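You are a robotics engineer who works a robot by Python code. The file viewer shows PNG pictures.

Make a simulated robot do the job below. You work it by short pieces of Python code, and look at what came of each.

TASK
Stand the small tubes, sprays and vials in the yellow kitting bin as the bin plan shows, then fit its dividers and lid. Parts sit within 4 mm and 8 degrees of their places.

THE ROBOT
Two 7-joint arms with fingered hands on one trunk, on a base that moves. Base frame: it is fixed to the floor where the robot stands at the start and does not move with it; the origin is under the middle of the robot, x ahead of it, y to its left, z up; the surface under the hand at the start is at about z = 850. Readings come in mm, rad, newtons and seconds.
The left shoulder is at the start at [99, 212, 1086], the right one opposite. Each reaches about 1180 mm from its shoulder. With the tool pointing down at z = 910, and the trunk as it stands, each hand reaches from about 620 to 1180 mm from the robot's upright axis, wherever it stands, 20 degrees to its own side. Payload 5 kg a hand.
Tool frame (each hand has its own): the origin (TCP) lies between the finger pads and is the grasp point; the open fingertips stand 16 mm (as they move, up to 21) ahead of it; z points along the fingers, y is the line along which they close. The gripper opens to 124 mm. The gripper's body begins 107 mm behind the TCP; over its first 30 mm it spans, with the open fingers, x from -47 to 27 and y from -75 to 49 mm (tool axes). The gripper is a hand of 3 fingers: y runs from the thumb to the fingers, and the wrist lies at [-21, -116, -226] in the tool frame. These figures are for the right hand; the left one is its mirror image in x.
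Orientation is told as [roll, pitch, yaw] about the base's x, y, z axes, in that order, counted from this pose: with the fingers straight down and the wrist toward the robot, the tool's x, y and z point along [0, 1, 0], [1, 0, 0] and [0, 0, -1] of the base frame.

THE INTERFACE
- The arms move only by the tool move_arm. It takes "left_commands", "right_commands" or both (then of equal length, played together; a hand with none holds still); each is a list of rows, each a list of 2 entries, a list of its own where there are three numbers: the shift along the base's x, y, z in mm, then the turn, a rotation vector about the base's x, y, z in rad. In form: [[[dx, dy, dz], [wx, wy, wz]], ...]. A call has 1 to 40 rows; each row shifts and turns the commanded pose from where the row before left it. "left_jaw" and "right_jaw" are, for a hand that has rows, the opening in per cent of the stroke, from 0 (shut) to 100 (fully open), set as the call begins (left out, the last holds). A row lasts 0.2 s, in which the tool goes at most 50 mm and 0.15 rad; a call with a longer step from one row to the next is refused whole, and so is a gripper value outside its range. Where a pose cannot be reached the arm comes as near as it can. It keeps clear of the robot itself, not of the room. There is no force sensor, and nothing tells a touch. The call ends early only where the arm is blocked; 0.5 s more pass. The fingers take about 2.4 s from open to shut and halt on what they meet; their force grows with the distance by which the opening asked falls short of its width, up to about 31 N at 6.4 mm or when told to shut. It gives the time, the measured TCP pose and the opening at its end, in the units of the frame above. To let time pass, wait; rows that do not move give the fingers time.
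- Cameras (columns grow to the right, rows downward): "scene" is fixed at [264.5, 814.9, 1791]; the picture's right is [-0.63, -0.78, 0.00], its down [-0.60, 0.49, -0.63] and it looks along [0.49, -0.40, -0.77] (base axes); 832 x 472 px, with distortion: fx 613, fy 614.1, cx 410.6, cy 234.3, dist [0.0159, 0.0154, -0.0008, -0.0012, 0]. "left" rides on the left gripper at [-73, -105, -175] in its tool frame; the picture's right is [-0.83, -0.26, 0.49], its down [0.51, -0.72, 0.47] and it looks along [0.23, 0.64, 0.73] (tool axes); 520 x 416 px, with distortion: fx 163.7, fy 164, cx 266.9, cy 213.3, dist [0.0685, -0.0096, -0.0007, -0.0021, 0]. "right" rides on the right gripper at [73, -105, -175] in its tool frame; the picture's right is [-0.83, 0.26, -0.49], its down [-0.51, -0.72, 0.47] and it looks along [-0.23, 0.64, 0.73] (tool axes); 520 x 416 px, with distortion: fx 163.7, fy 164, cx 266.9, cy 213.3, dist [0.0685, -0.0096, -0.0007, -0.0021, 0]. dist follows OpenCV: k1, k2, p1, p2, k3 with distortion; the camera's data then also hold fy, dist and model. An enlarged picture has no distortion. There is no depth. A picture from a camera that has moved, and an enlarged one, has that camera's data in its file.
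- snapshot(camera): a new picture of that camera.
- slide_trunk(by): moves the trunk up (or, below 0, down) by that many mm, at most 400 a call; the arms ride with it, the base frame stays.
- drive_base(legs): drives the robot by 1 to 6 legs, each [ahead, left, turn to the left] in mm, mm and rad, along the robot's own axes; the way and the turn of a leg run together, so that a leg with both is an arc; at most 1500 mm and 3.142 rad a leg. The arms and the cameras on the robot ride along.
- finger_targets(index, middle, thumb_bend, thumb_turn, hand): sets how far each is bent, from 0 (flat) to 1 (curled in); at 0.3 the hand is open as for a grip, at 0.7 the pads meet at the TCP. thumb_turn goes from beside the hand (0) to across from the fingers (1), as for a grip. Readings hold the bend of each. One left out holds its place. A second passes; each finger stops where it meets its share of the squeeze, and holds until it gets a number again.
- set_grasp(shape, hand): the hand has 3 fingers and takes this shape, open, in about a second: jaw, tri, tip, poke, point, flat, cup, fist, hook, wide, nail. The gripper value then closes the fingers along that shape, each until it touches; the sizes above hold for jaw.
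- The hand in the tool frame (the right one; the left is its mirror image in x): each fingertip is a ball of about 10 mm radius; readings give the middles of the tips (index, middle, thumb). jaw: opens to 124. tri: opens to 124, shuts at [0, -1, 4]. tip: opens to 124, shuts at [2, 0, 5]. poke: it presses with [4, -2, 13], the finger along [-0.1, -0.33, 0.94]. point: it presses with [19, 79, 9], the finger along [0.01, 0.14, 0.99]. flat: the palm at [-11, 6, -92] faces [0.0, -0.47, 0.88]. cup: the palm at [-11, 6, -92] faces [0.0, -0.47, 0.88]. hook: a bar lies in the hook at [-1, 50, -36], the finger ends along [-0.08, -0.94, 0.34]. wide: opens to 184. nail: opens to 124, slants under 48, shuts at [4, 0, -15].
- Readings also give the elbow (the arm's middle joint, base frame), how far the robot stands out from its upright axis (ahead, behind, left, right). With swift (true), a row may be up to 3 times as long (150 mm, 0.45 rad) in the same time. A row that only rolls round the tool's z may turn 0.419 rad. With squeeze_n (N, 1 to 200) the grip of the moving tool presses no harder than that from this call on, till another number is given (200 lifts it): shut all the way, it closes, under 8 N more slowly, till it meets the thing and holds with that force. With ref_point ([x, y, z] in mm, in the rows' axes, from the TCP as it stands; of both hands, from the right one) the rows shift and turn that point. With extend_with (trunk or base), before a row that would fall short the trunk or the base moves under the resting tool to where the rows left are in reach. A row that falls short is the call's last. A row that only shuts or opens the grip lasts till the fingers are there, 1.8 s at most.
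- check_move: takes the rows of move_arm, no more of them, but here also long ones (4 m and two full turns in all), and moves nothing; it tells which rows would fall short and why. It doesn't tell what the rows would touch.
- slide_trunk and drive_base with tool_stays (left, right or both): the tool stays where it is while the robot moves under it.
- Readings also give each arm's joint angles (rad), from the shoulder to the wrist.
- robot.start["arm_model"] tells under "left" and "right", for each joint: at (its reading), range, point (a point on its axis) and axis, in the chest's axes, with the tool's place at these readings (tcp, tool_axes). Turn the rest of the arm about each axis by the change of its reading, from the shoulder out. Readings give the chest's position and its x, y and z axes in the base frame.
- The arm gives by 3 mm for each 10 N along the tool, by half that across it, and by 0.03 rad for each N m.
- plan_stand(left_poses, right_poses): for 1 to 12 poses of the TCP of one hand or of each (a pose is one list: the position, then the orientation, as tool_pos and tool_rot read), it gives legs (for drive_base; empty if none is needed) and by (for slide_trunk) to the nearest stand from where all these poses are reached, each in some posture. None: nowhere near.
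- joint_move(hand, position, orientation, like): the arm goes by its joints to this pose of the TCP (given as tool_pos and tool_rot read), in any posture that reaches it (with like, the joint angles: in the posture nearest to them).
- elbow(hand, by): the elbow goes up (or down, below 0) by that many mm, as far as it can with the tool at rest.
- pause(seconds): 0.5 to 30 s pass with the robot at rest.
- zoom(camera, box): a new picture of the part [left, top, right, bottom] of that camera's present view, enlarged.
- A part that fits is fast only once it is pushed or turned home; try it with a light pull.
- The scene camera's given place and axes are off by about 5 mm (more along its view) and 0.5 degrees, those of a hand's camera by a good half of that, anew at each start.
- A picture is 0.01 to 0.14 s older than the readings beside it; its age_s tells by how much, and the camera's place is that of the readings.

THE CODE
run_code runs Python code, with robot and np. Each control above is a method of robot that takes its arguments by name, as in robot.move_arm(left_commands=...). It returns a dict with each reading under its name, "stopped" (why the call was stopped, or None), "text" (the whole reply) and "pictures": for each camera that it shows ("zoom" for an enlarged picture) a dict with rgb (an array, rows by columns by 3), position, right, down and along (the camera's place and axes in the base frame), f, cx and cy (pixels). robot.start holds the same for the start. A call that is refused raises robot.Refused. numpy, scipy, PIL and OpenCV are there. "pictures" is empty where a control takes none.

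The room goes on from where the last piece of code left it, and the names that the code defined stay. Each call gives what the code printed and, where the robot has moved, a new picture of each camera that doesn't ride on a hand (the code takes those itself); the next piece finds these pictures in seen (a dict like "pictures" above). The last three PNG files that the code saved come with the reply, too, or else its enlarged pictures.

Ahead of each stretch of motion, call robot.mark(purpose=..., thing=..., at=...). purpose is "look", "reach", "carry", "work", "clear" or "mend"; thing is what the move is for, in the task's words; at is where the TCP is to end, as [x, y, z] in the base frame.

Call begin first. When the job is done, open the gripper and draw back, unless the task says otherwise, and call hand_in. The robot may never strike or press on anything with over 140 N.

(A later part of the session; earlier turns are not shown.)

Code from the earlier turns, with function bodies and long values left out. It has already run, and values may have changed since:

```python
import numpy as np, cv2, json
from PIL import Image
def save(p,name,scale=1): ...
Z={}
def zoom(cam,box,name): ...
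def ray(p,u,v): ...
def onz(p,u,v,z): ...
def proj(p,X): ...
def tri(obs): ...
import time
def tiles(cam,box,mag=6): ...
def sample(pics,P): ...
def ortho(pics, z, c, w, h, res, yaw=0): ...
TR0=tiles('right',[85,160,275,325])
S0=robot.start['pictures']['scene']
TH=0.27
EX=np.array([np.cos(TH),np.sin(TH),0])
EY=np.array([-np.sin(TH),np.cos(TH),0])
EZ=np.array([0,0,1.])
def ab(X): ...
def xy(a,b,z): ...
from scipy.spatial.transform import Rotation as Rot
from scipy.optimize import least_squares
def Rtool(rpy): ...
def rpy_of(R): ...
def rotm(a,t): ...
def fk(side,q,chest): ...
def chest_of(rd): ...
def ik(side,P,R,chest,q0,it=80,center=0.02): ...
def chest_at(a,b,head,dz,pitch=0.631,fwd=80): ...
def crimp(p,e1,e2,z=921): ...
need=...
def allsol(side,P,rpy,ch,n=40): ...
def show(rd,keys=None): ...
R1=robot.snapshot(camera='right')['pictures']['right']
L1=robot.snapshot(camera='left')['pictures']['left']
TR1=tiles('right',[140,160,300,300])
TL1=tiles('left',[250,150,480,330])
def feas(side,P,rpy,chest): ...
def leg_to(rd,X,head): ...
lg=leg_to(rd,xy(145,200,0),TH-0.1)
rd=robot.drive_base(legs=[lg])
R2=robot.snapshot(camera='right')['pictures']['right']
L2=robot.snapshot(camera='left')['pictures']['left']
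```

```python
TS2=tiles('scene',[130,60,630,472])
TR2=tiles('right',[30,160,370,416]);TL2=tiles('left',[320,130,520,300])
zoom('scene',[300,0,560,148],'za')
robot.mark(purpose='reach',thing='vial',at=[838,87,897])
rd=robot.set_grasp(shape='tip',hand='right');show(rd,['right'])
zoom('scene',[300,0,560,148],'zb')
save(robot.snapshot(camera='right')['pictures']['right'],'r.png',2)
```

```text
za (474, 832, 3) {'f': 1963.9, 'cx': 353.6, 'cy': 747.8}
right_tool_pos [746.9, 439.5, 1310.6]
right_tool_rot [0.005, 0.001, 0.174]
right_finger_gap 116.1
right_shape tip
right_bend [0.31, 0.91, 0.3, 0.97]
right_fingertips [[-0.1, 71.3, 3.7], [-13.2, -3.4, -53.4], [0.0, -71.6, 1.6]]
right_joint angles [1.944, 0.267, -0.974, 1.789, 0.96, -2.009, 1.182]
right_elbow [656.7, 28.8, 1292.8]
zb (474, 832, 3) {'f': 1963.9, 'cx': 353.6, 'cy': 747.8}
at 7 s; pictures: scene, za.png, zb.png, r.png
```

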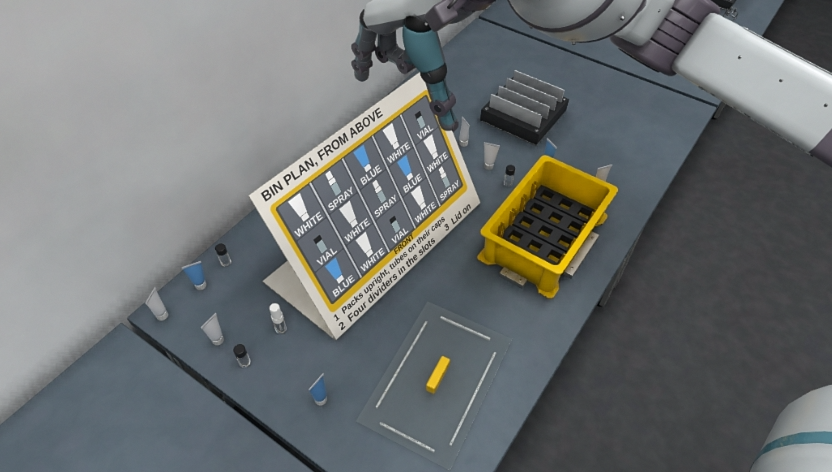

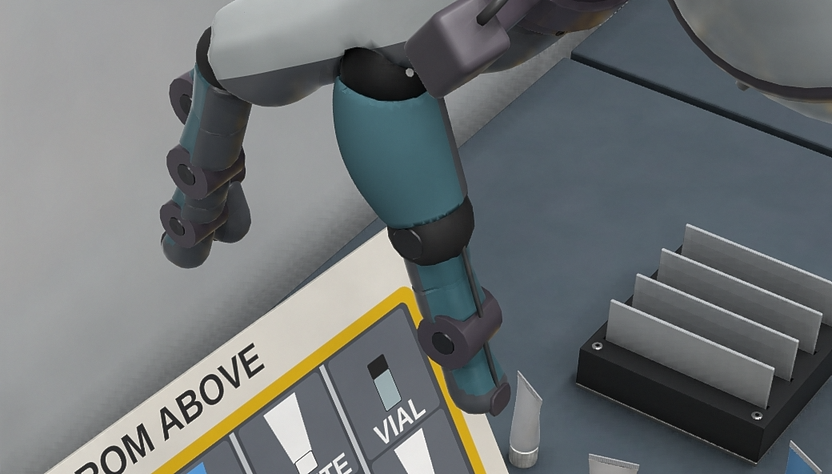

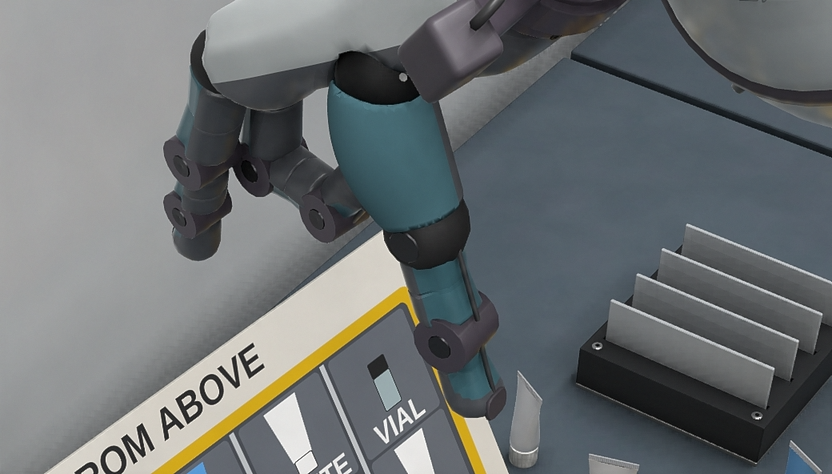

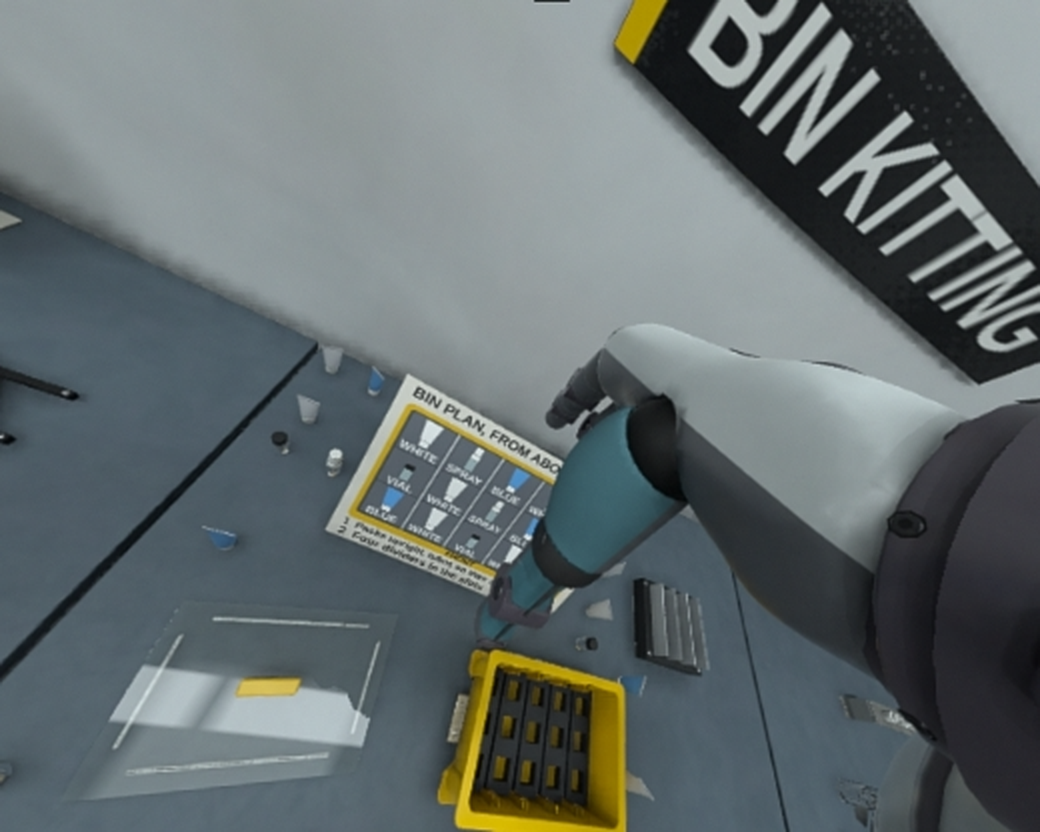

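```python
from scipy.spatial.transform import Slerp
ST={'rd':rd}
def cur(side):
    r=ST['rd'];return np.array(r[side+'_tool_pos'],float),Rtool(r[side+'_tool_rot'])
def RY(deg): return Rtool([0,0,TH+np.radians(deg)])
def yaw_of(R):
    y=R[:,1];return np.degrees(np.arctan2(y@EY,y@EX))
def path(P0,R0,wps,v=45,w=0.13,blend=25,n=None,acc=2.0):
    # wps: (pos,R[,v]); rounded corners, eased ends
    Ps=[np.array(P0,float)];Rs=[R0];T=[0.]
    for wp in wps:
        P,R=np.array(wp[0],float),wp[1];vv=wp[2] if len(wp)>2 else v
        d=np.linalg.norm(P-Ps[-1]);a=Rot.from_matrix(R@Rs[-1].T).magnitude()
        T.append(T[-1]+max(d/vv,a/w,1e-3));Ps.append(P);Rs.append(R)
    T=np.array(T);Ps=np.array(Ps);sl=Slerp(T,Rot.from_matrix(np.array(Rs)))
    N=max(1,int(np.ceil(T[-1]-1e-6)));k=int(acc) if T[-1]>1.0 else 1
    tt=np.linspace(0,T[-1],N+1)
    dP=np.diff(np.stack([np.interp(tt,T,Ps[:,i]) for i in range(3)],1),axis=0)
    rr=sl(np.clip(tt,0,T[-1]));dR=(rr[1:]*rr[:-1].inv()).as_rotvec()
    if n is not None and n>N+k-1:
        N=n-k+1;tt=np.linspace(0,T[-1],N+1)
        dP=np.diff(np.stack([np.interp(tt,T,Ps[:,i]) for i in range(3)],1),axis=0)
        rr=sl(np.clip(tt,0,T[-1]));dR=(rr[1:]*rr[:-1].inv()).as_rotvec()
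    ker=np.ones(k)/k
    dP=np.stack([np.convolve(dP[:,i],ker) for i in range(3)],1);dR=np.stack([np.convolve(dR[:,i],ker) for i in range(3)],1)
    R=R0
    for x in dR[:-1]:R=Rot.from_rotvec(x).as_matrix()@R
    dR[-1]=Rot.from_matrix(Rs[-1]@R.T).as_rotvec()
    return [[list(map(float,a)),list(map(float,b))] for a,b in zip(dP,dR)]
BOARD=np.array([xy(887,362,850),xy(850,-58,850),xy(994,-70,1121),xy(1031,351,1121)])
_u,_v=np.meshgrid(np.linspace(0,1,43),np.linspace(0,1,32))
BP=(BOARD[0]*(1-_u[...,None])*(1-_v[...,None])+BOARD[1]*_u[...,None]*(1-_v[...,None])+BOARD[2]*(_u*_v)[...,None]+BOARD[3]*((1-_u)*_v)[...,None]).reshape(-1,3)
def spheres(side,P,R,pts):
    s=1 if side=='right' else -1
    H=[((0,0,0),25),((0,25,-40),25),((0,-30,-40),22),((-10,40,-90),38),((0,-40,-90),30),((-10,0,-120),42),((-10,-45,-150),48),((-15,-80,-185),55),((75,-108,-180),35)]
    out=[(P+R@np.array([c[0]*s,c[1],c[2]]),r) for c,r in H]
    out.append((pts[5],88))
    for t in np.linspace(0,1,9): out.append((pts[3]*(1-t)+pts[5]*t,70))
    return out
def simulate(side,rows,start=None):
    r=ST['rd'];q=np.array(r[side+'_joint angles']);ch=chest_of(r);P,R=start if start else cur(side)
    mb=1e9;mz=1e9;mm=1e9;mw=1e9
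    for dp,dr in rows:
        P=P+dp;R=Rot.from_rotvec(dr).as_matrix()@R
        q,err,marg,pts=ik(side,P,R,ch,q,it=14,center=0.02)
        sp=spheres(side,P,R,pts)
        mb=min(mb,min(np.linalg.norm(BP-c,axis=1).min()-rr for c,rr in sp));mz=min(mz,pts[3][2]);mm=min(mm,marg.min())
        mw=min(mw,min(1225-c@EX-rr for c,rr in sp))
    return 'board %.0f wall %.0f elbowz %.0f marg %.2f elbow %s q %s'%(mb,mw,mz,mm,ab(pts[3]).round(),q.round(2))
CMD={}
def plan(side,wps,**k):
    P,R=CMD.get(side) or cur(side);return path(P,R,wps,**k)
def check(left=None,right=None,**k):
    for s,w in(('left',left),('right',right)):
        if w: 
            rows=plan(s,w,**k);print(s,len(rows),simulate(s,rows),'|',robot.check_move(**{s+'_commands':rows})['text'].split('\n')[0:-1])
def rep(side):
    r=ST['rd'];P,R=cur(side)
    s='%s ab %s yaw %.1f z-axis %s gap %.1f tips %s elbow %s'%(side,ab(P).round(1),yaw_of(R),(ab(R[:,2])[:2]*57.3).round(1),r[side+'_finger_gap'],[r[side+'_fingertips'][i] for i in(0,2)],ab(r[side+'_elbow']).round())
    if side in CMD: s+=' err %s'%ab(P-CMD[side][0]).round(1)
    print(s)
def go(left=None,right=None,lj=None,rj=None,sq=None,quiet=False,**k):
    W={s:w for s,w in(('left',left),('right',right)) if w}
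    rows={s:plan(s,w,**k) for s,w in W.items()};n=max(len(x) for x in rows.values())
    if len(W)>1: rows={s:plan(s,w,n=n,**k) for s,w in W.items()}
    for s in rows: rows[s]+=[[[0,0,0],[0,0,0]]]*(n-len(rows[s]))
    kw={s+'_commands':x for s,x in rows.items()}
    if lj is not None:kw['left_jaw']=float(lj)
    if rj is not None:kw['right_jaw']=float(rj)
    if sq is not None:kw['squeeze_n']=sq
    r=robot.move_arm(**kw);ST['rd']=r
    for s,w in W.items(): CMD[s]=(np.array(w[-1][0],float),w[-1][1])
    if r['stopped']:
        print('STOPPED',r['stopped'],r['text'][:600])
        for s in W: rep(s);CMD.pop(s)
        raise RuntimeError('stopped')
    if not quiet:
        for s in W: rep(s)
    return r
wr=[(xy(745,-40,1080),RY(25))];wl=[(xy(900,510,1090),RY(-20))]
check(left=wl,right=wr)
```

```text
left 12 board 150 wall 246 elbowz 1251 marg 0.25 elbow [ 451.  796. 1471.] q [-0.28  2.12  0.47  1.89  1.57 -0.59  0.54] | ['every row is in reach']
right 10 board 171 wall 316 elbowz 1238 marg 0.08 elbow [ 368. -444. 1238.] q [ 1.72  1.14 -1.22  2.21  1.22 -1.17  0.56] | ['every row is in reach']
at 9 s; pictures: scene
```

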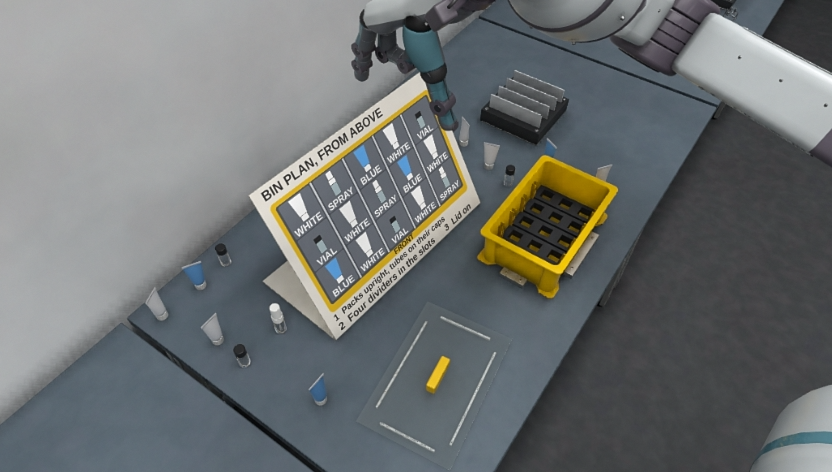

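```python
robot.mark(purpose='reach',thing='vials',at=[float(x) for x in xy(831,-140,897)])
ST['rd']=robot.set_grasp(shape='tip',hand='left')
r=go(left=wl,right=wr,lj=30,rj=30);show(r,['joint','chest','bend','robot x'])
def snap(cam): return robot.snapshot(camera=cam)['pictures'][cam]
R3=snap('right');L3=snap('left');save(R3,'r.png',2);save(L3,'l.png',2)
```

```text
left ab [ 902.1  507.4 1092.3] yaw -20.3 z-axis [-0.2 -0.1] gap 34.9 tips [[-1.8, 28.1, 4.8], [-0.3, -28.9, 4.0]] elbow [ 454.  786. 1484.] err [ 2.1 -2.6  2.3]
right ab [ 743.3  -41.1 1078.2] yaw 25.2 z-axis [ 0.  -0.2] gap 35.9 tips [[1.3, 28.4, 6.3], [0.0, -29.9, 3.1]] elbow [ 370. -443. 1217.] err [-1.7 -1.1 -1.8]
left_bend [0.57, 0.93, 0.59, 1.0]
left_joint angles [-0.248, 2.157, 0.426, 1.887, 1.616, -0.56, 0.511]
right_bend [0.57, 0.93, 0.57, 1.0]
right_joint angles [1.632, 1.124, -1.121, 2.213, 1.21, -1.21, 0.546]
left joints allow a turn about the tool's z of [3.142, -2.618]
right joints allow a turn about the tool's z of [2.269, -3.491]
robot x, y, heading [79.6, 242.2, 0.176]
chest position [122.5, 248.5, 1290.7]
chest axes [[0.9056, 0.1594, -0.393], [-0.1734, 0.9849, -0.0001], [0.387, 0.0682, 0.9195]]
at 14 s; pictures: scene, r.png, l.png
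```

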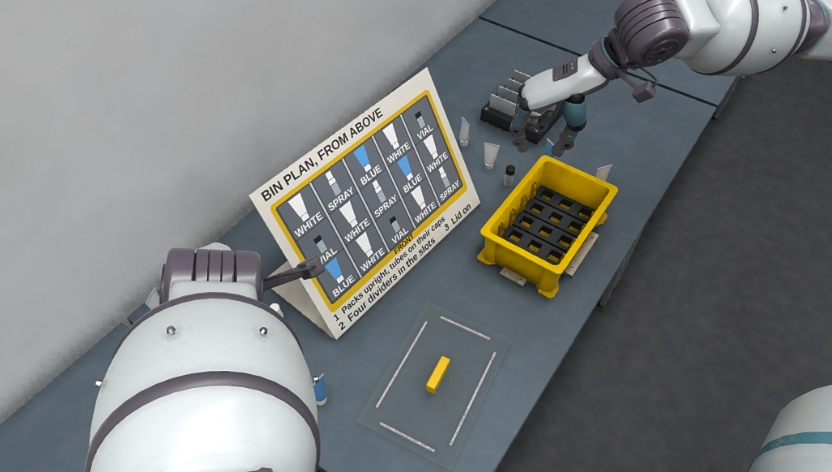

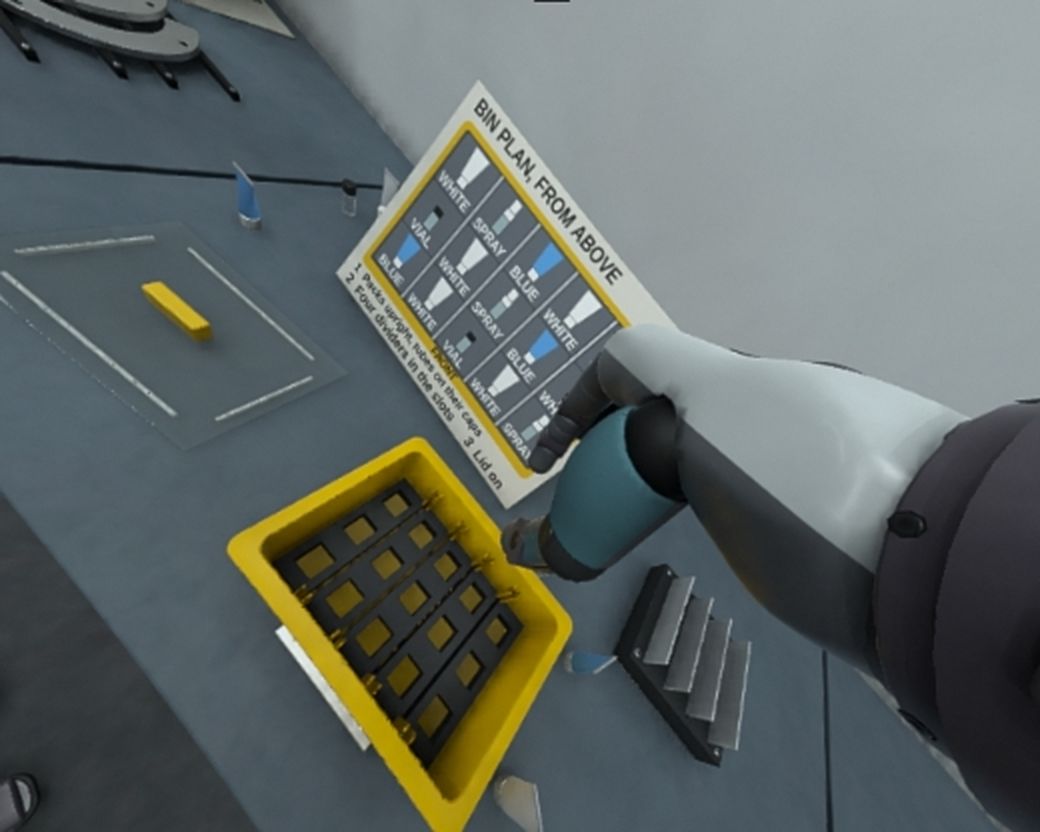

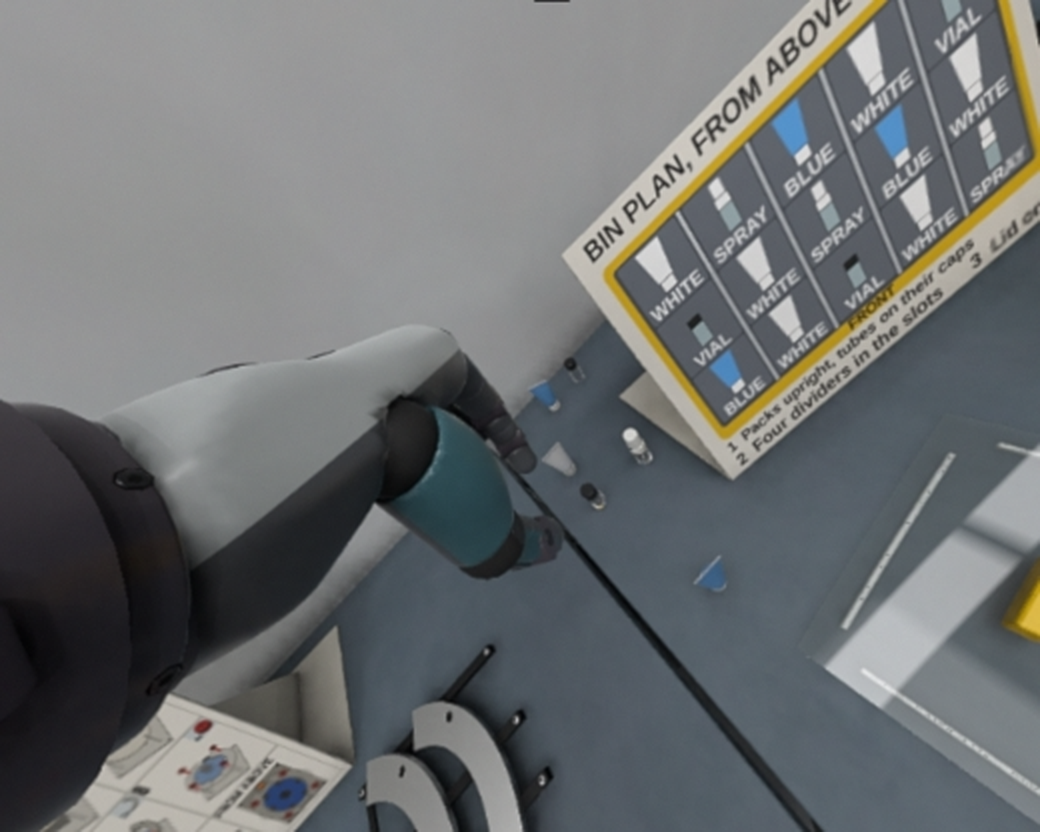

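```python
rd3=ST['rd']
TS3=tiles('scene',[480,60,660,200]);TR3=tiles('right',[105,210,380,416]);TL3=tiles('left',[250,160,390,310])
z_=zoom('scene',[470,75,609,164],'za')
P,R=cur('right')
def planeview(pics,O,u,v,w,h,res,grid=10):
    U,V=np.meshgrid((np.arange(int(w*res))-int(w*res)/2)/res,(np.arange(int(h*res))-int(h*res)/2)/res)
    im=sample(pics,O+U[...,None]*u+V[...,None]*v).copy()
    if grid:
        ov=im.copy()
        for g in np.arange(-200,201,grid):
            x=int(round((g+w/2)*res));y=int(round((g+h/2)*res));c=(255,0,0) if g==0 else (0,255,255)
            cv2.line(ov,(x,0),(x,im.shape[0]),c,1);cv2.line(ov,(0,y),(im.shape[1],y),c,1)
        im=cv2.addWeighted(im,.75,ov,.25,0)
    return im
Image.fromarray(planeview(TS3,P-50*R[:,2],R[:,1],R[:,2],180,160,5)).save('o1.png')
zoom('right',[230,200,330,300],'zb')
```

```text
za (474, 832, 3) {'f': 3270.2, 'cx': -271.2, 'cy': 846.9}
zb (417, 520, 3) {'f': 694.5, 'cx': 204.9, 'cy': 56.2}
at 14 s; pictures: za.png, o1.png, zb.png
```

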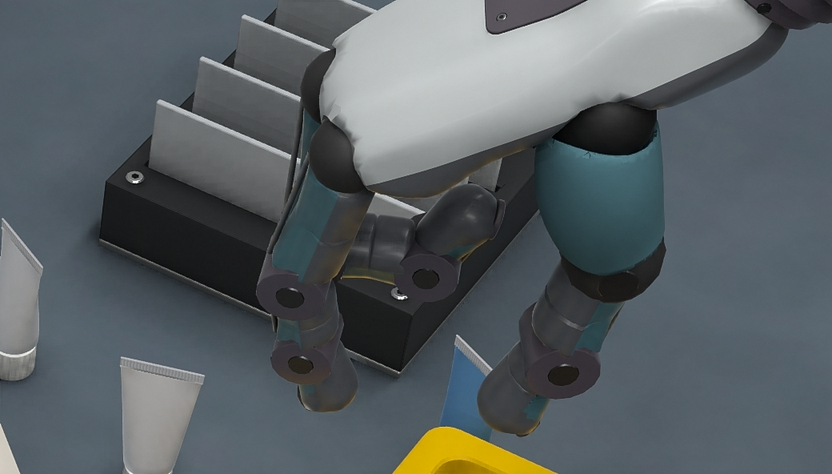

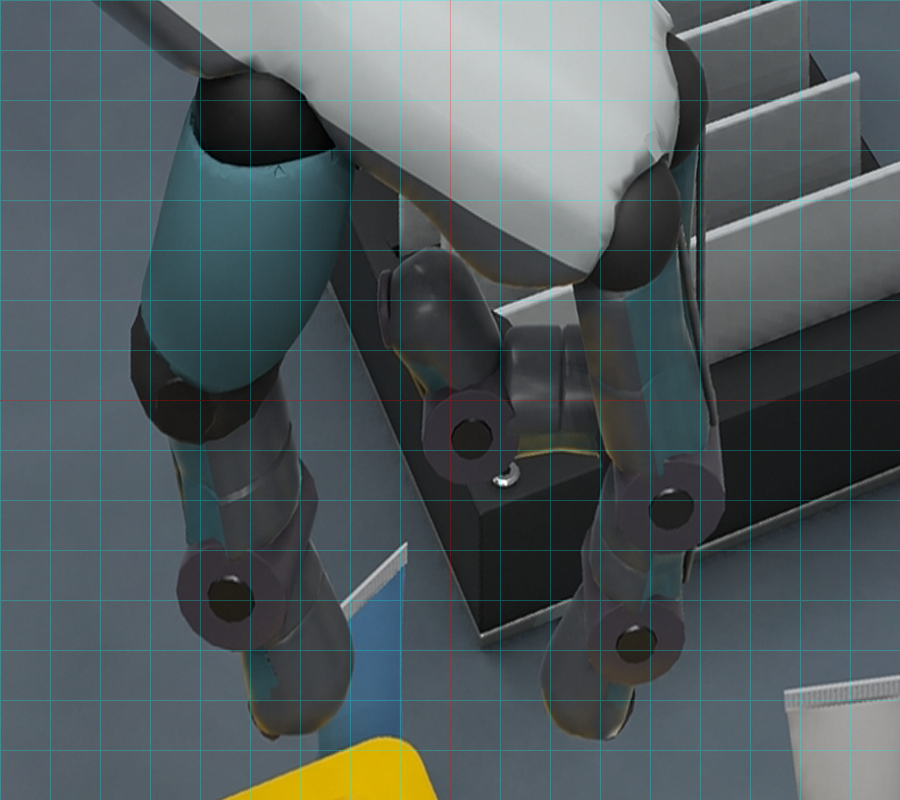

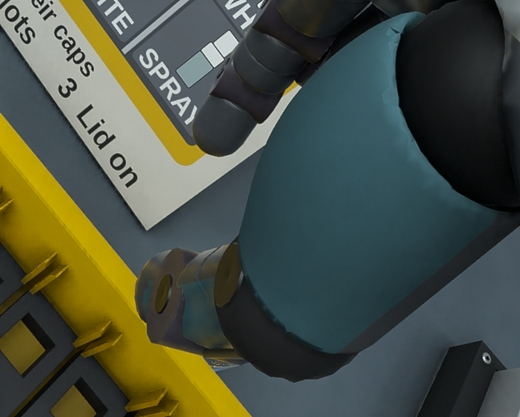

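```python
from scipy.ndimage import map_coordinates,gaussian_filter1d
def corr(p,d):
    # d: shift (camera axes, mm) and turn (camera axes, rad)
    C=np.stack([p['right'],p['down'],p['along']],1).astype(float);U,_,Vt=np.linalg.svd(C);C=U@Vt
    C2=C@Rot.from_rotvec(d[3:6]).as_matrix();q=dict(p);q['position']=np.array(p['position'])+C@d[:3]
    q['right'],q['down'],q['along']=C2.T;return q
def corrs(pics,d): return [corr(p,d) for p in pics]
def find_edges(pics,X,Tn,Out,srch,pol=None,tl=1.0):
    # X points, Tn tangents, Out rough outward direction; returns index, normalised obs, normal, strength
    uvs=np.stack([proj(p,X) for p in pics]);h,w=pics[0]['rgb'].shape[:2]
    m=np.minimum(np.minimum(uvs[...,0],w-1-uvs[...,0]),np.minimum(uvs[...,1],h-1-uvs[...,1]));k=m.argmax(0);res=[]
    for i in range(len(X)):
        p=pics[k[i]];uv=uvs[k[i],i];dep=(X[i]-p['position'])@p['along']
        if dep<20: continue
        sc=p['f']/np.linalg.norm(X[i]-p['position'])
        if m[k[i],i]<srch*sc+6: continue
        e=proj(p,[X[i]+Tn[i]*tl,X[i]+Out[i]]);tv=e[0]-uv;t=tv/np.linalg.norm(tv);n=np.array([-t[1],t[0]])
        if n@(e[1]-uv)<0:n=-n
        L=max(3,srch*sc);s=np.arange(-L-3,L+3.01,0.25)
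        G=uv+s[None,:,None]*n+np.linspace(-1,1,5)[:,None,None]*tv
        if 'lg' not in p or p['lg'] is None: p['lg']=np.sqrt(np.asarray(p['rgb'],np.float32))
        pr=cv2.remap(p['lg'],G[...,0].astype(np.float32),G[...,1].astype(np.float32),cv2.INTER_LINEAR).mean(0)
        g=gaussian_filter1d(pr,3,axis=0,order=1)*4
        gm=np.linalg.norm(g,axis=1) if pol is None or pol[i] is None else g@pol[i]
        gm=gm[12:-12];j=gm.argmax()
        if j==0 or j==len(gm)-1 or gm[j]<0.06: continue
        dd=0.5*(gm[j-1]-gm[j+1])/(gm[j-1]-2*gm[j]+gm[j+1]-1e-12)
        o=uv+(s[12+j]+dd*.25)*n
        res.append((i,(o[0]-p['cx'])/p['f'],(o[1]-p['cy'])/p['f'],n[0],n[1],gm[j]))
    return np.array(res).reshape(-1,6)
def nproj(p,X):
    X=X-p['position'];z=X@p['along'];return np.stack([X@p['right']/z,X@p['down']/z],1),z
BIN=dict(a=701.5,b=-55.,psi=0.27,zf=870.,z0=853.,zr=937.,pa=42.,pb=44.,w=11.4,ia=68.,ib=111.,oa=81.5,ob=124.5)
def binax(B): return np.array([np.cos(B['psi']),np.sin(B['psi']),0]),np.array([-np.sin(B['psi']),np.cos(B['psi']),0])
def binpt(B,u,v,z):
    ea,eb=binax(B);return xy(B['a'],B['b'],0)+np.multiply.outer(u,ea)+np.multiply.outer(v,eb)+np.multiply.outer(z,EZ)
def binedges(B):
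    E=[]
    for i in(-1,0,1):
        for j in(-2,-1,0,1,2):
            for zk,zz in((0,B['zf']),(1,B['z0'])):
                for s in(-1,1):
                    for t in(-6,0,6):
                        E.append((i*B['pa']+s*B['w'],j*B['pb']+t,zz,0,1,s,0,zk,i,j));E.append((i*B['pa']+t,j*B['pb']+s*B['w'],zz,1,0,0,s,zk,i,j))
    for s in(-1,1):
        for t in np.linspace(-90,90,19):
            E.append((s*B['ia'],t,B['zr'],0,1,s,0,2,0,0));E.append((s*B['oa'],t,B['zr'],0,1,s,0,3,0,0))
        for t in np.linspace(-50,50,11):
            E.append((t,s*B['ib'],B['zr'],1,0,0,s,2,0,0));E.append((t,s*B['ob'],B['zr'],1,0,0,s,3,0,0))
    E=np.array(E,float);ea,eb=binax(B)
    return binpt(B,E[:,0],E[:,1],E[:,2]),np.outer(E[:,3],ea)+np.outer(E[:,4],eb),np.outer(E[:,5],ea)+np.outer(E[:,6],eb),E
YEL=np.array([1,.8,-.6]);YEL/=np.linalg.norm(YEL)
def bin_obs(pics,B,srch,skip=()):
    X,Tn,Out,E=binedges(B);C=pics[0]['position'];ea,eb=binax(B);O=xy(B['a'],B['b'],0)
    D=C-X;Q=X+D*((B['zr']-X[:,2])/D[:,2])[:,None]-O
    vis=(np.abs(Q@ea)<B['ia']-5)&(np.abs(Q@eb)<B['ib']-5)|(E[:,7]>=2)
    facing=(D*Out).sum(1)/np.linalg.norm(D,axis=1)
    Q=X+D*((B['zf']-X[:,2])/D[:,2])[:,None]-O
    infl=(np.abs(Q@ea-E[:,8]*B['pa'])<B['w']-2.5)&(np.abs(Q@eb-E[:,9]*B['pb'])<B['w']-2.5)
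    Q=X+D*((B['z0']-X[:,2])/D[:,2])[:,None]-O
    seesfl=(np.abs(Q@ea-E[:,8]*B['pa'])<B['w']-1)&(np.abs(Q@eb-E[:,9]*B['pb'])<B['w']-1)
    ok=vis&(((E[:,7]==0)&seesfl)|((E[:,7]==1)&infl)|((E[:,7]==2)&(facing>.05))|((E[:,7]==3)&(facing<-.05)))
    for i,j in skip: ok&=~((E[:,7]<2)&(E[:,8]==i)&(E[:,9]==j))
    idx=np.where(ok)[0];pol=[(-YEL if E[i,7]!=2 else np.array([.7,.7,0])) for i in idx]
    o=find_edges(pics,X[idx],Tn[idx],Out[idx],srch,pol)
    o[:,0]=idx[o[:,0].astype(int)];return o[o[:,5]>0.25]
TSb=[p for p in TS2 if (lambda u:-500<u[0]<1300 and -400<u[1]<900)(proj(p,xy(701,-55,890))[0])]
VIEWS=[('scene',TSb),('right',TR0),('right',TR1),('right',TR2),('right',TR3),('left',TL1)]
CAL={'scene':np.zeros(6),'right':np.zeros(6),'left':np.zeros(6)}
def reg(pics,B,d0,srchs=(7,3,1.5),sig=(3,.01),skip=()):
    d=np.array(d0,float);X=binedges(B)[0]
    for s in srchs:
        o=bin_obs(corrs(pics,d),B,s,skip);i=o[:,0].astype(int)
        def f(x):
            uv,z=nproj(corr(pics[0],x),X[i]);r=((uv-o[:,1:3])*o[:,3:5]).sum(1)*z
            return np.r_[r/.3,(x-d0)[:3]/sig[0],(x-d0)[3:]/sig[1]]
        so=least_squares(f,d,loss='cauchy',x_scale=[1,1,1,.002,.002,.002]);d=so.x
    return d,o,np.median(np.abs(so.fun[:-6]))*.3
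DV=[]
for c,p in VIEWS:
    d,o,e=reg(p,BIN,CAL[c]);DV.append(d);print(c,len(o),round(e,2),d[:3],d[3:]*1000)
```

```text
scene 107 0.05 [  8.33 -12.38 -24.74] [ -9.05 -11.21   5.6 ]
right 169 0.18 [ 9.76 -8.45  4.9 ] [-25.76 -19.44   9.53]
right 122 0.06 [-1.17 -8.44  0.53] [-15.77   6.26   5.06]
right 109 0.13 [ 3.82 -0.17  0.86] [-1.64  2.89 13.78]
right 146 0.08 [5.82 0.92 0.37] [-3.6  -3.44 16.24]
left 102 0.12 [  0.34 -11.49 -29.35] [ -4.49 -20.45  20.15]
at 14 s; pictures: none, as the robot has not moved
```

```python
KEYS=['a','b','psi','zf','z0','zr','w','ia','ib','oa','ob','pa','pb']
CAMS=['scene','right','left']
def joint(VIEWS,DV,BIN,CAL,srch=2.0,TIES=(),skips=None,keys=KEYS):
    obs=[]
    for k,((c,p),d) in enumerate(zip(VIEWS,DV)):
        obs.append(bin_obs(corrs(p,d),BIN,srch,skips.get(k,()) if skips else ()))
    nk=len(keys);nv=len(VIEWS)
    x0=np.r_[[BIN[k] for k in keys],np.concatenate([CAL[c] for c in CAMS]),np.zeros(6*nv),np.concatenate([t[0] for t in TIES]) if TIES else []]
    def un(x):
        B=dict(BIN);B.update(zip(keys,x[:nk]));C={c:x[nk+6*i:nk+6*i+6] for i,c in enumerate(CAMS)}
        N=x[nk+18:nk+18+6*nv].reshape(nv,6);return B,C,N,x[nk+18+6*nv:].reshape(-1,3)
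    def f(x,split=False):
        B,C,N,TP=un(x);X=binedges(B)[0];r=[];cams=[]
        for (c,p),o,n in zip(VIEWS,obs,N):
            cam=corr(p[0],C[c]+n);cams.append(cam)
            uv,z=nproj(cam,X[o[:,0].astype(int)]);e=((uv-o[:,1:3])*o[:,3:5]).sum(1)*z/.3
            r.append(np.sign(e)*np.sqrt(np.log1p(e*e)))
        pr=[]
        for (X0,ob,sg),Xp in zip(TIES,TP):
            for k,xn in ob:
                uv,z=nproj(cams[k],Xp[None]);e=(uv[0]-xn)*z[0]/.4;pr.append(np.sign(e)*np.sqrt(4*np.log1p(e*e/4)))
            pr.append((Xp-X0)/sg)
        pr+=[C['scene']/[5,5,8,.009,.009,.009],C['right']/[3,3,3,.005,.005,.005],C['left']/[3,3,3,.005,.005,.005]]
        for (c,p),n in zip(VIEWS,N): pr.append(n/(np.array([.6,.6,.6,.002,.002,.002]) if c!='scene' else np.array([.01,.01,.01,1e-5,1e-5,1e-5])))
        pr.append([(B['pa']-42)/.1,(B['pb']-44)/.1])
        return r if split else np.concatenate(r+pr)
    sc=np.r_[[.003 if k=='psi' else 1 for k in keys],np.tile([1,1,1,.003,.003,.003],3+nv),np.ones(3*len(TIES))]
    so=least_squares(f,x0,x_scale=sc,max_nfev=40)
    B,C,N,TP=un(so.x);cov=np.linalg.inv(so.jac.T@so.jac)
    print({k:round(B[k],4 if k=='psi' else 1) for k in keys},'sd',np.sqrt(np.diag(cov))[:6])
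    for c in C: print(c,C[c][:3],C[c][3:]*1000)
    for (c,p),n,r in zip(VIEWS,N,f(so.x,True)): print(' ',c,len(r),round(float(np.median(np.abs(r)))*.3,2) if len(r) else '',n[:3],n[3:]*1000)
    return B,C,[C[c]+n for (c,p),n in zip(VIEWS,N)],TP
t=time.time()
BIN,CAL,DV,_=joint(VIEWS,DV,BIN,CAL,srch=4)
BIN,CAL,DV,_=joint(VIEWS,DV,BIN,CAL,srch=2);print(time.time()-t)
```

```text
{'a': np.float64(700.6), 'b': np.float64(-54.4), 'psi': np.float64(0.2792), 'zf': np.float64(868.4), 'z0': np.float64(852.3), 'zr': np.float64(931.6), 'w': np.float64(11.3), 'ia': np.float64(69.3), 'ib': np.float64(113.1), 'oa': np.float64(82.2), 'ob': np.float64(126.2), 'pa': np.float64(42.0), 'pb': np.float64(44.0)} sd [1.27 1.22 0.   2.27 2.29 2.25]
scene [ 0.39  3.28 -2.44] [ 0.14 -1.36 -6.17]
right [0.97 0.26 0.47] [-2.63 -1.52  4.23]
left [ 0.8   0.6  -1.58] [-0.96  2.92  2.44]
  scene 120 0.06 [ 0.  0. -0.] [ 0. -0. -0.]
  right 170 0.02 [-0.03 -0.15 -0.39] [-1.8  -1.2  -0.25]
  right 140 0.04 [ 0.27 -0.07  0.06] [0.43 0.3  0.27]
  right 120 0.04 [-0.45  0.22  0.45] [ 0.84 -0.06  0.36]
  right 150 0.02 [ 0.25  0.   -0.1 ] [0.11 0.71 0.29]
  left 106 0.04 [ 0.03  0.02 -0.06] [-0.15  0.47  0.39]
{'a': np.float64(700.6), 'b': np.float64(-54.5), 'psi': np.float64(0.2803), 'zf': np.float64(869.2), 'z0': np.float64(853.2), 'zr': np.float64(932.4), 'w': np.float64(11.3), 'ia': np.float64(69.3), 'ib': np.float64(113.4), 'oa': np.float64(82.1), 'ob': np.float64(126.2), 'pa': np.float64(42.0), 'pb': np.float64(44.0)} sd [1.26 1.21 0.   2.22 2.24 2.2 ]
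scene [ 0.43  4.07 -2.58] [ 1.08 -1.26 -7.48]
right [ 1.59  0.17 -0.25] [-1.85 -1.91  3.6 ]
left [ 0.26  0.55 -0.24] [-1.23  4.69  1.3 ]
  scene 133 0.05 [ 0.  0. -0.] [ 0. -0. -0.]
  right 169 0.02 [-0.01 -0.1  -0.38] [-1.43 -1.05 -0.17]
  right 146 0.04 [ 0.27 -0.09  0.1 ] [0.5  0.38 0.21]
  right 127 0.04 [-0.4   0.22  0.41] [ 0.51 -0.34  0.36]
  right 150 0.02 [ 0.22 -0.03 -0.14] [0.13 0.71 0.18]
  left 110 0.04 [ 0.01  0.02 -0.01] [-0.2   0.75  0.21]
1.8831913471221924
at 14 s; pictures: none, as the robot has not moved
```

```python
SC2=corrs(TS2,CAL['scene'])
def sideview(pics,X,w=50,h=110,res=6,zc=35,grid=10):
    d=X-pics[0]['position'];u=np.cross(d,EZ);u/=np.linalg.norm(u)
    return planeview(pics,X+zc*EZ,u,-EZ,w,h,res,grid)
def c0(name): return corr(Z[name],CAL['scene'])
ims=[sideview(SC2,xy(*p,850),zc=40,h=130) for p in [(829,-137),(888,-158),(972,398),(1049,477)]]
Image.fromarray(np.hstack(ims)).save('o1.png')
LC3=corrs(TL3,CAL['left']);LC2=corrs(TL2,CAL['left'])
ims=[sideview(LC3,xy(*p,850),zc=40,h=130) for p in [(979,481),(972,398),(1049,477)]]+[sideview(LC2,xy(972,398,850),zc=40,h=130)]
Image.fromarray(np.hstack(ims)).save('o2.png')
```

```text
at 14 s; pictures: o1.png, o2.png
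```

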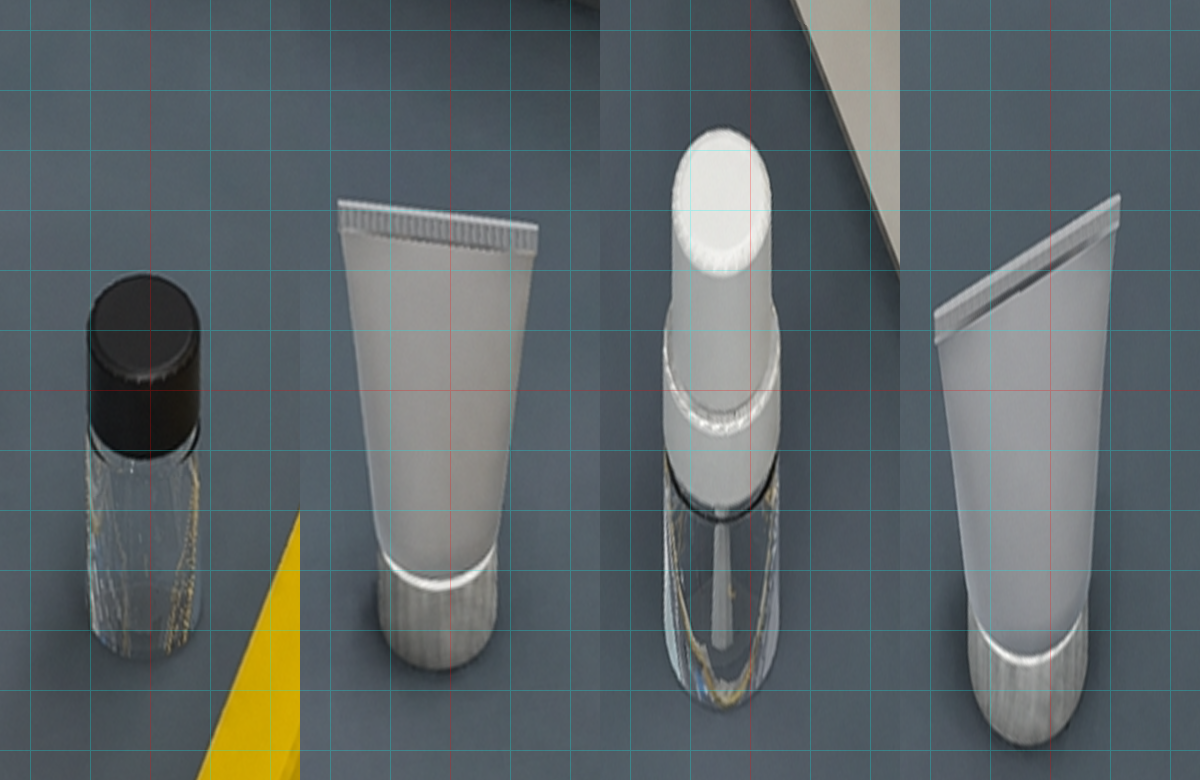

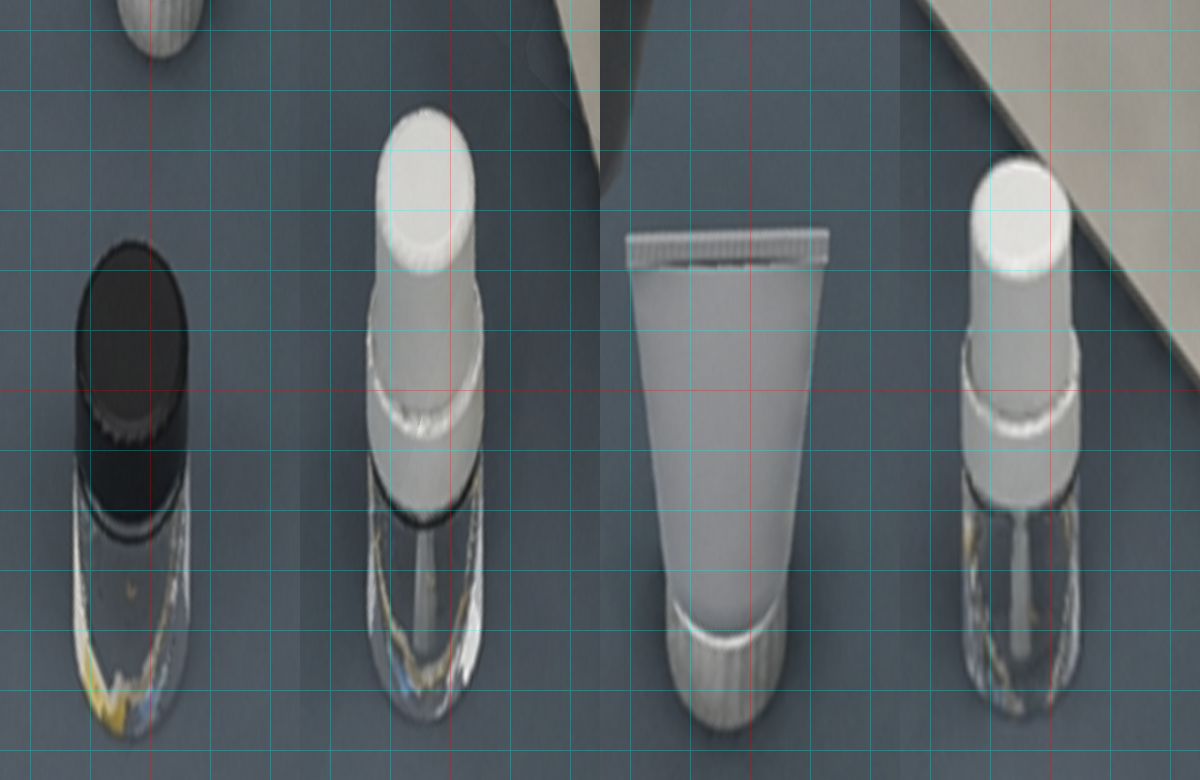

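```python
DIM={'vial':dict(H=46.,rt=9.25,rb=9.6,sides=[(6,9.6),(12,9.6),(18,9.6),(24,9.6),(35,9.25),(38,9.25),(41,9.25),(43,9.25)]),
     'spray':dict(H=71.,rt=8.25,rb=9.6,sides=[(6,9.6),(12,9.6),(18,9.6),(24,9.6),(36,9.65),(40,9.65),(44,9.65),(58,8.25),(62,8.25),(66,8.25)]),
     'tube':dict(H=66.5,rb=10.,hw=16.75,sides=[(2,10),(4,10),(6,10),(8,10),(10,10)])}
def opose(v):
    # v: x,y,z (base centre), tilt about x,y, yaw of closing direction (deg, table frame)
    return np.array(v[:3]),Rot.from_rotvec([v[3],v[4],0]).as_matrix()@Rot.from_euler('z',TH+np.radians(v[5])).as_matrix()
def part_edges(kind,v,C):
    O,R=opose(v);c=R.T@(C-O);D=DIM[kind];E=[];z=np.array([0,0,1.])
    h=np.array([c[0],c[1],0]);dist=np.linalg.norm(h);h/=dist;s=np.cross(z,h)
    for zz,r in D['sides']:
        for sg in(-1,1):
            n=h*r/dist+sg*s*np.sqrt(1-(r/dist)**2);E.append((n*r+zz*z,z,n,0))
    def arc(zz,r,fl,sgn,tag):
        for t in np.radians(np.linspace(-70,70,11)):
            n=sgn*h*np.cos(t)+s*np.sin(t);T=np.cross(z,n);X=n*(r-fl)+(zz+sgn*fl)*z
            m=np.cross(T,c-X);m/=np.linalg.norm(m);m*=np.sign(m@n);E.append((X+m*fl,T,m,tag))
    arc(0,D['rb'],1.5 if kind!='tube' else .7,1,1)
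    if kind!='tube': arc(D['H'],D['rt'],1.2,-1,2)
    else:
        far=-np.sign(c[0])*.7;y=np.array([0,1.,0])
        if abs(h[0])>.2:
            for t in np.linspace(-14,14,9):E.append((np.array([far,t,D['H']]),y,z,2))
        for sg in(-1,1):
            n=s*np.sign(s[1])*sg
            if abs(h[0])>.35:
                for zz in(D['H']-1.7,D['H']-3.3):E.append((np.array([np.sign(n[0])*.7,sg*D['hw'],zz]),z,n,3))
    L=np.array([e[0] for e in E]);return L,np.array([e[1] for e in E]),np.array([e[2] for e in E]),np.array([e[3] for e in E])
def part_obs(pics,kind,v,srch,mask=None):
    L,T,N,tag=part_edges(kind,v,pics[0]['position']);O,R=opose(v);X=L@R.T+O
    if mask is not None: k=mask(X,L,tag);L,T,N,tag,X=L[k],T[k],N[k],tag[k],X[k]
    o=find_edges(pics,X,T@R.T,N@R.T,srch);o=o[o[:,5]>.1];i=o[:,0].astype(int);return L[i],o,tag[i]
def part_res(cam,L,o,v):
    O,R=opose(v);uv,z=nproj(cam,L@R.T+O);return ((uv-o[:,1:3])*o[:,3:5]).sum(1)*z
def rob(e,s=.3): e=e/s;return np.sign(e)*np.sqrt(np.log1p(e*e))
def fit_part(views,kind,v0,free,srchs=(3,1.5,1),sig=None,masks=None):
    v=np.array(v0,float);v0=v.copy();free=list(free)
    sg=np.array([5,5,5,.1,.1,20.] if sig is None else sig)[free]
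    for s in srchs:
        ob=[part_obs(p,kind,v,s,masks[k] if masks else None) for k,p in enumerate(views)]
        def f(x):
            w=v.copy();w[free]=x
            return np.concatenate([rob(part_res(p[0],L,o,w),max(.3,s/4)) for p,(L,o,_) in zip(views,ob)]+[(x-v0[free])/sg])
        v[free]=least_squares(f,v[free],x_scale=sg).x
    es=[part_res(p[0],L,o,v) for p,(L,o,_) in zip(views,ob)]
    return v,[(int((np.abs(e)<.5).sum()),len(e)) for e in es],(ob,es)
def draw_part(pics,kind,v,res=5,w=56,h=None,extra=None):
    # view centred on the part, perpendicular to the line of sight
    O,R=opose(v);C=pics[0]['position'];M=O+R[:,2]*DIM[kind]['H']/2;d=M-C;d/=np.linalg.norm(d)
    u=np.cross(d,EZ);u/=np.linalg.norm(u);vv=np.cross(d,u);h=h or 84
    im=planeview(pics,M,u,vv,w,h,res,0);L=part_edges(kind,v,C)[0]
    for XX,col in[(L@R.T+O,(255,0,0))]+([(extra,(0,255,0))] if extra is not None else []):
        r=XX-C;Q=C+r*(((M-C)@d)/(r@d))[:,None]-M
        for q in Q: cv2.circle(im,(int(round((q@u+w/2)*res*16)),int(round((q@vv+h/2)*res*16))),20,col,-1,cv2.LINE_AA,4)
    return im
ZT=850.
PARTS={'vR':('vial',828,-136,0),'wR1':('tube',886,-155,-73),'wR2':('tube',969,-185,61),'wR3':('tube',1041,-134,-26),'bR':('tube',786,-230,63),'wR0':('tube',667,-230,-37),
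'vL1':('vial',979,484,0),'vL2':('vial',1161,355,0),'sL1':('spray',972,403,0),'sL0':('spray',612,492,0),'bL1':('tube',833,461,0),'bL2':('tube',1158,421,-28),'wL1':('tube',1050,481,1),'wL2':('tube',1166,504,23)}
PV={k:np.r_[xy(p[1],p[2],ZT),0,0,p[3]] for k,p in PARTS.items()};KIND={k:p[0] for k,p in PARTS.items()}
def search_part(pics,kind,v,rad=8,step=2):
    best=None
    for dx in np.arange(-rad,rad+.1,step):
        for dy in np.arange(-rad,rad+.1,step):
            w=v.copy();w[:2]+=[dx,dy];L,o,_=part_obs(pics,kind,w,1.3);sc=np.minimum(o[:,5],.8).sum()
            if best is None or sc>best[0]:best=(sc,w)
    return best[1]
ims=[]
for k in PV:
    if k in('wR3','sL0'):continue
    v=search_part(SC2,KIND[k],PV[k]) if k not in('bR','wR0') else PV[k]
    v,q,_=fit_part([SC2],KIND[k],v,[0,1,5] if KIND[k]=='tube' else [0,1]);PV[k]=v;print(k,ab(v[:3]),round(v[5],1),q);ims.append(draw_part(SC2,KIND[k],v,res=4))
Image.fromarray(np.vstack([np.hstack(ims[:6]),np.hstack(ims[6:])])).save('o1.png')
```

```text
vR [ 832.13 -141.51  850.  ] 0.0 [(30, 37)]
wR1 [ 891.24 -159.86  850.  ] -72.4 [(33, 34)]
wR2 [ 975.7  -189.56  850.  ] 60.8 [(33, 34)]
bR [ 787.49 -230.01  850.  ] 64.8 [(18, 29)]
wR0 [ 666.12 -232.19  850.  ] -51.8 [(11, 22)]
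vL1 [980.22 484.17 850.  ] 0.0 [(28, 38)]
vL2 [1161.74  356.39  850.  ] 0.0 [(29, 38)]
sL1 [975.45 401.52 850.  ] 0.0 [(39, 40)]
bL1 [832.19 459.36 850.  ] 1.1 [(34, 34)]
bL2 [1158.48  420.85  850.  ] -28.9 [(34, 34)]
wL1 [1047.81  481.52  850.  ] 2.6 [(34, 34)]
wL2 [1164.21  505.1   850.  ] 24.3 [(34, 34)]
at 14 s; pictures: o1.png
```

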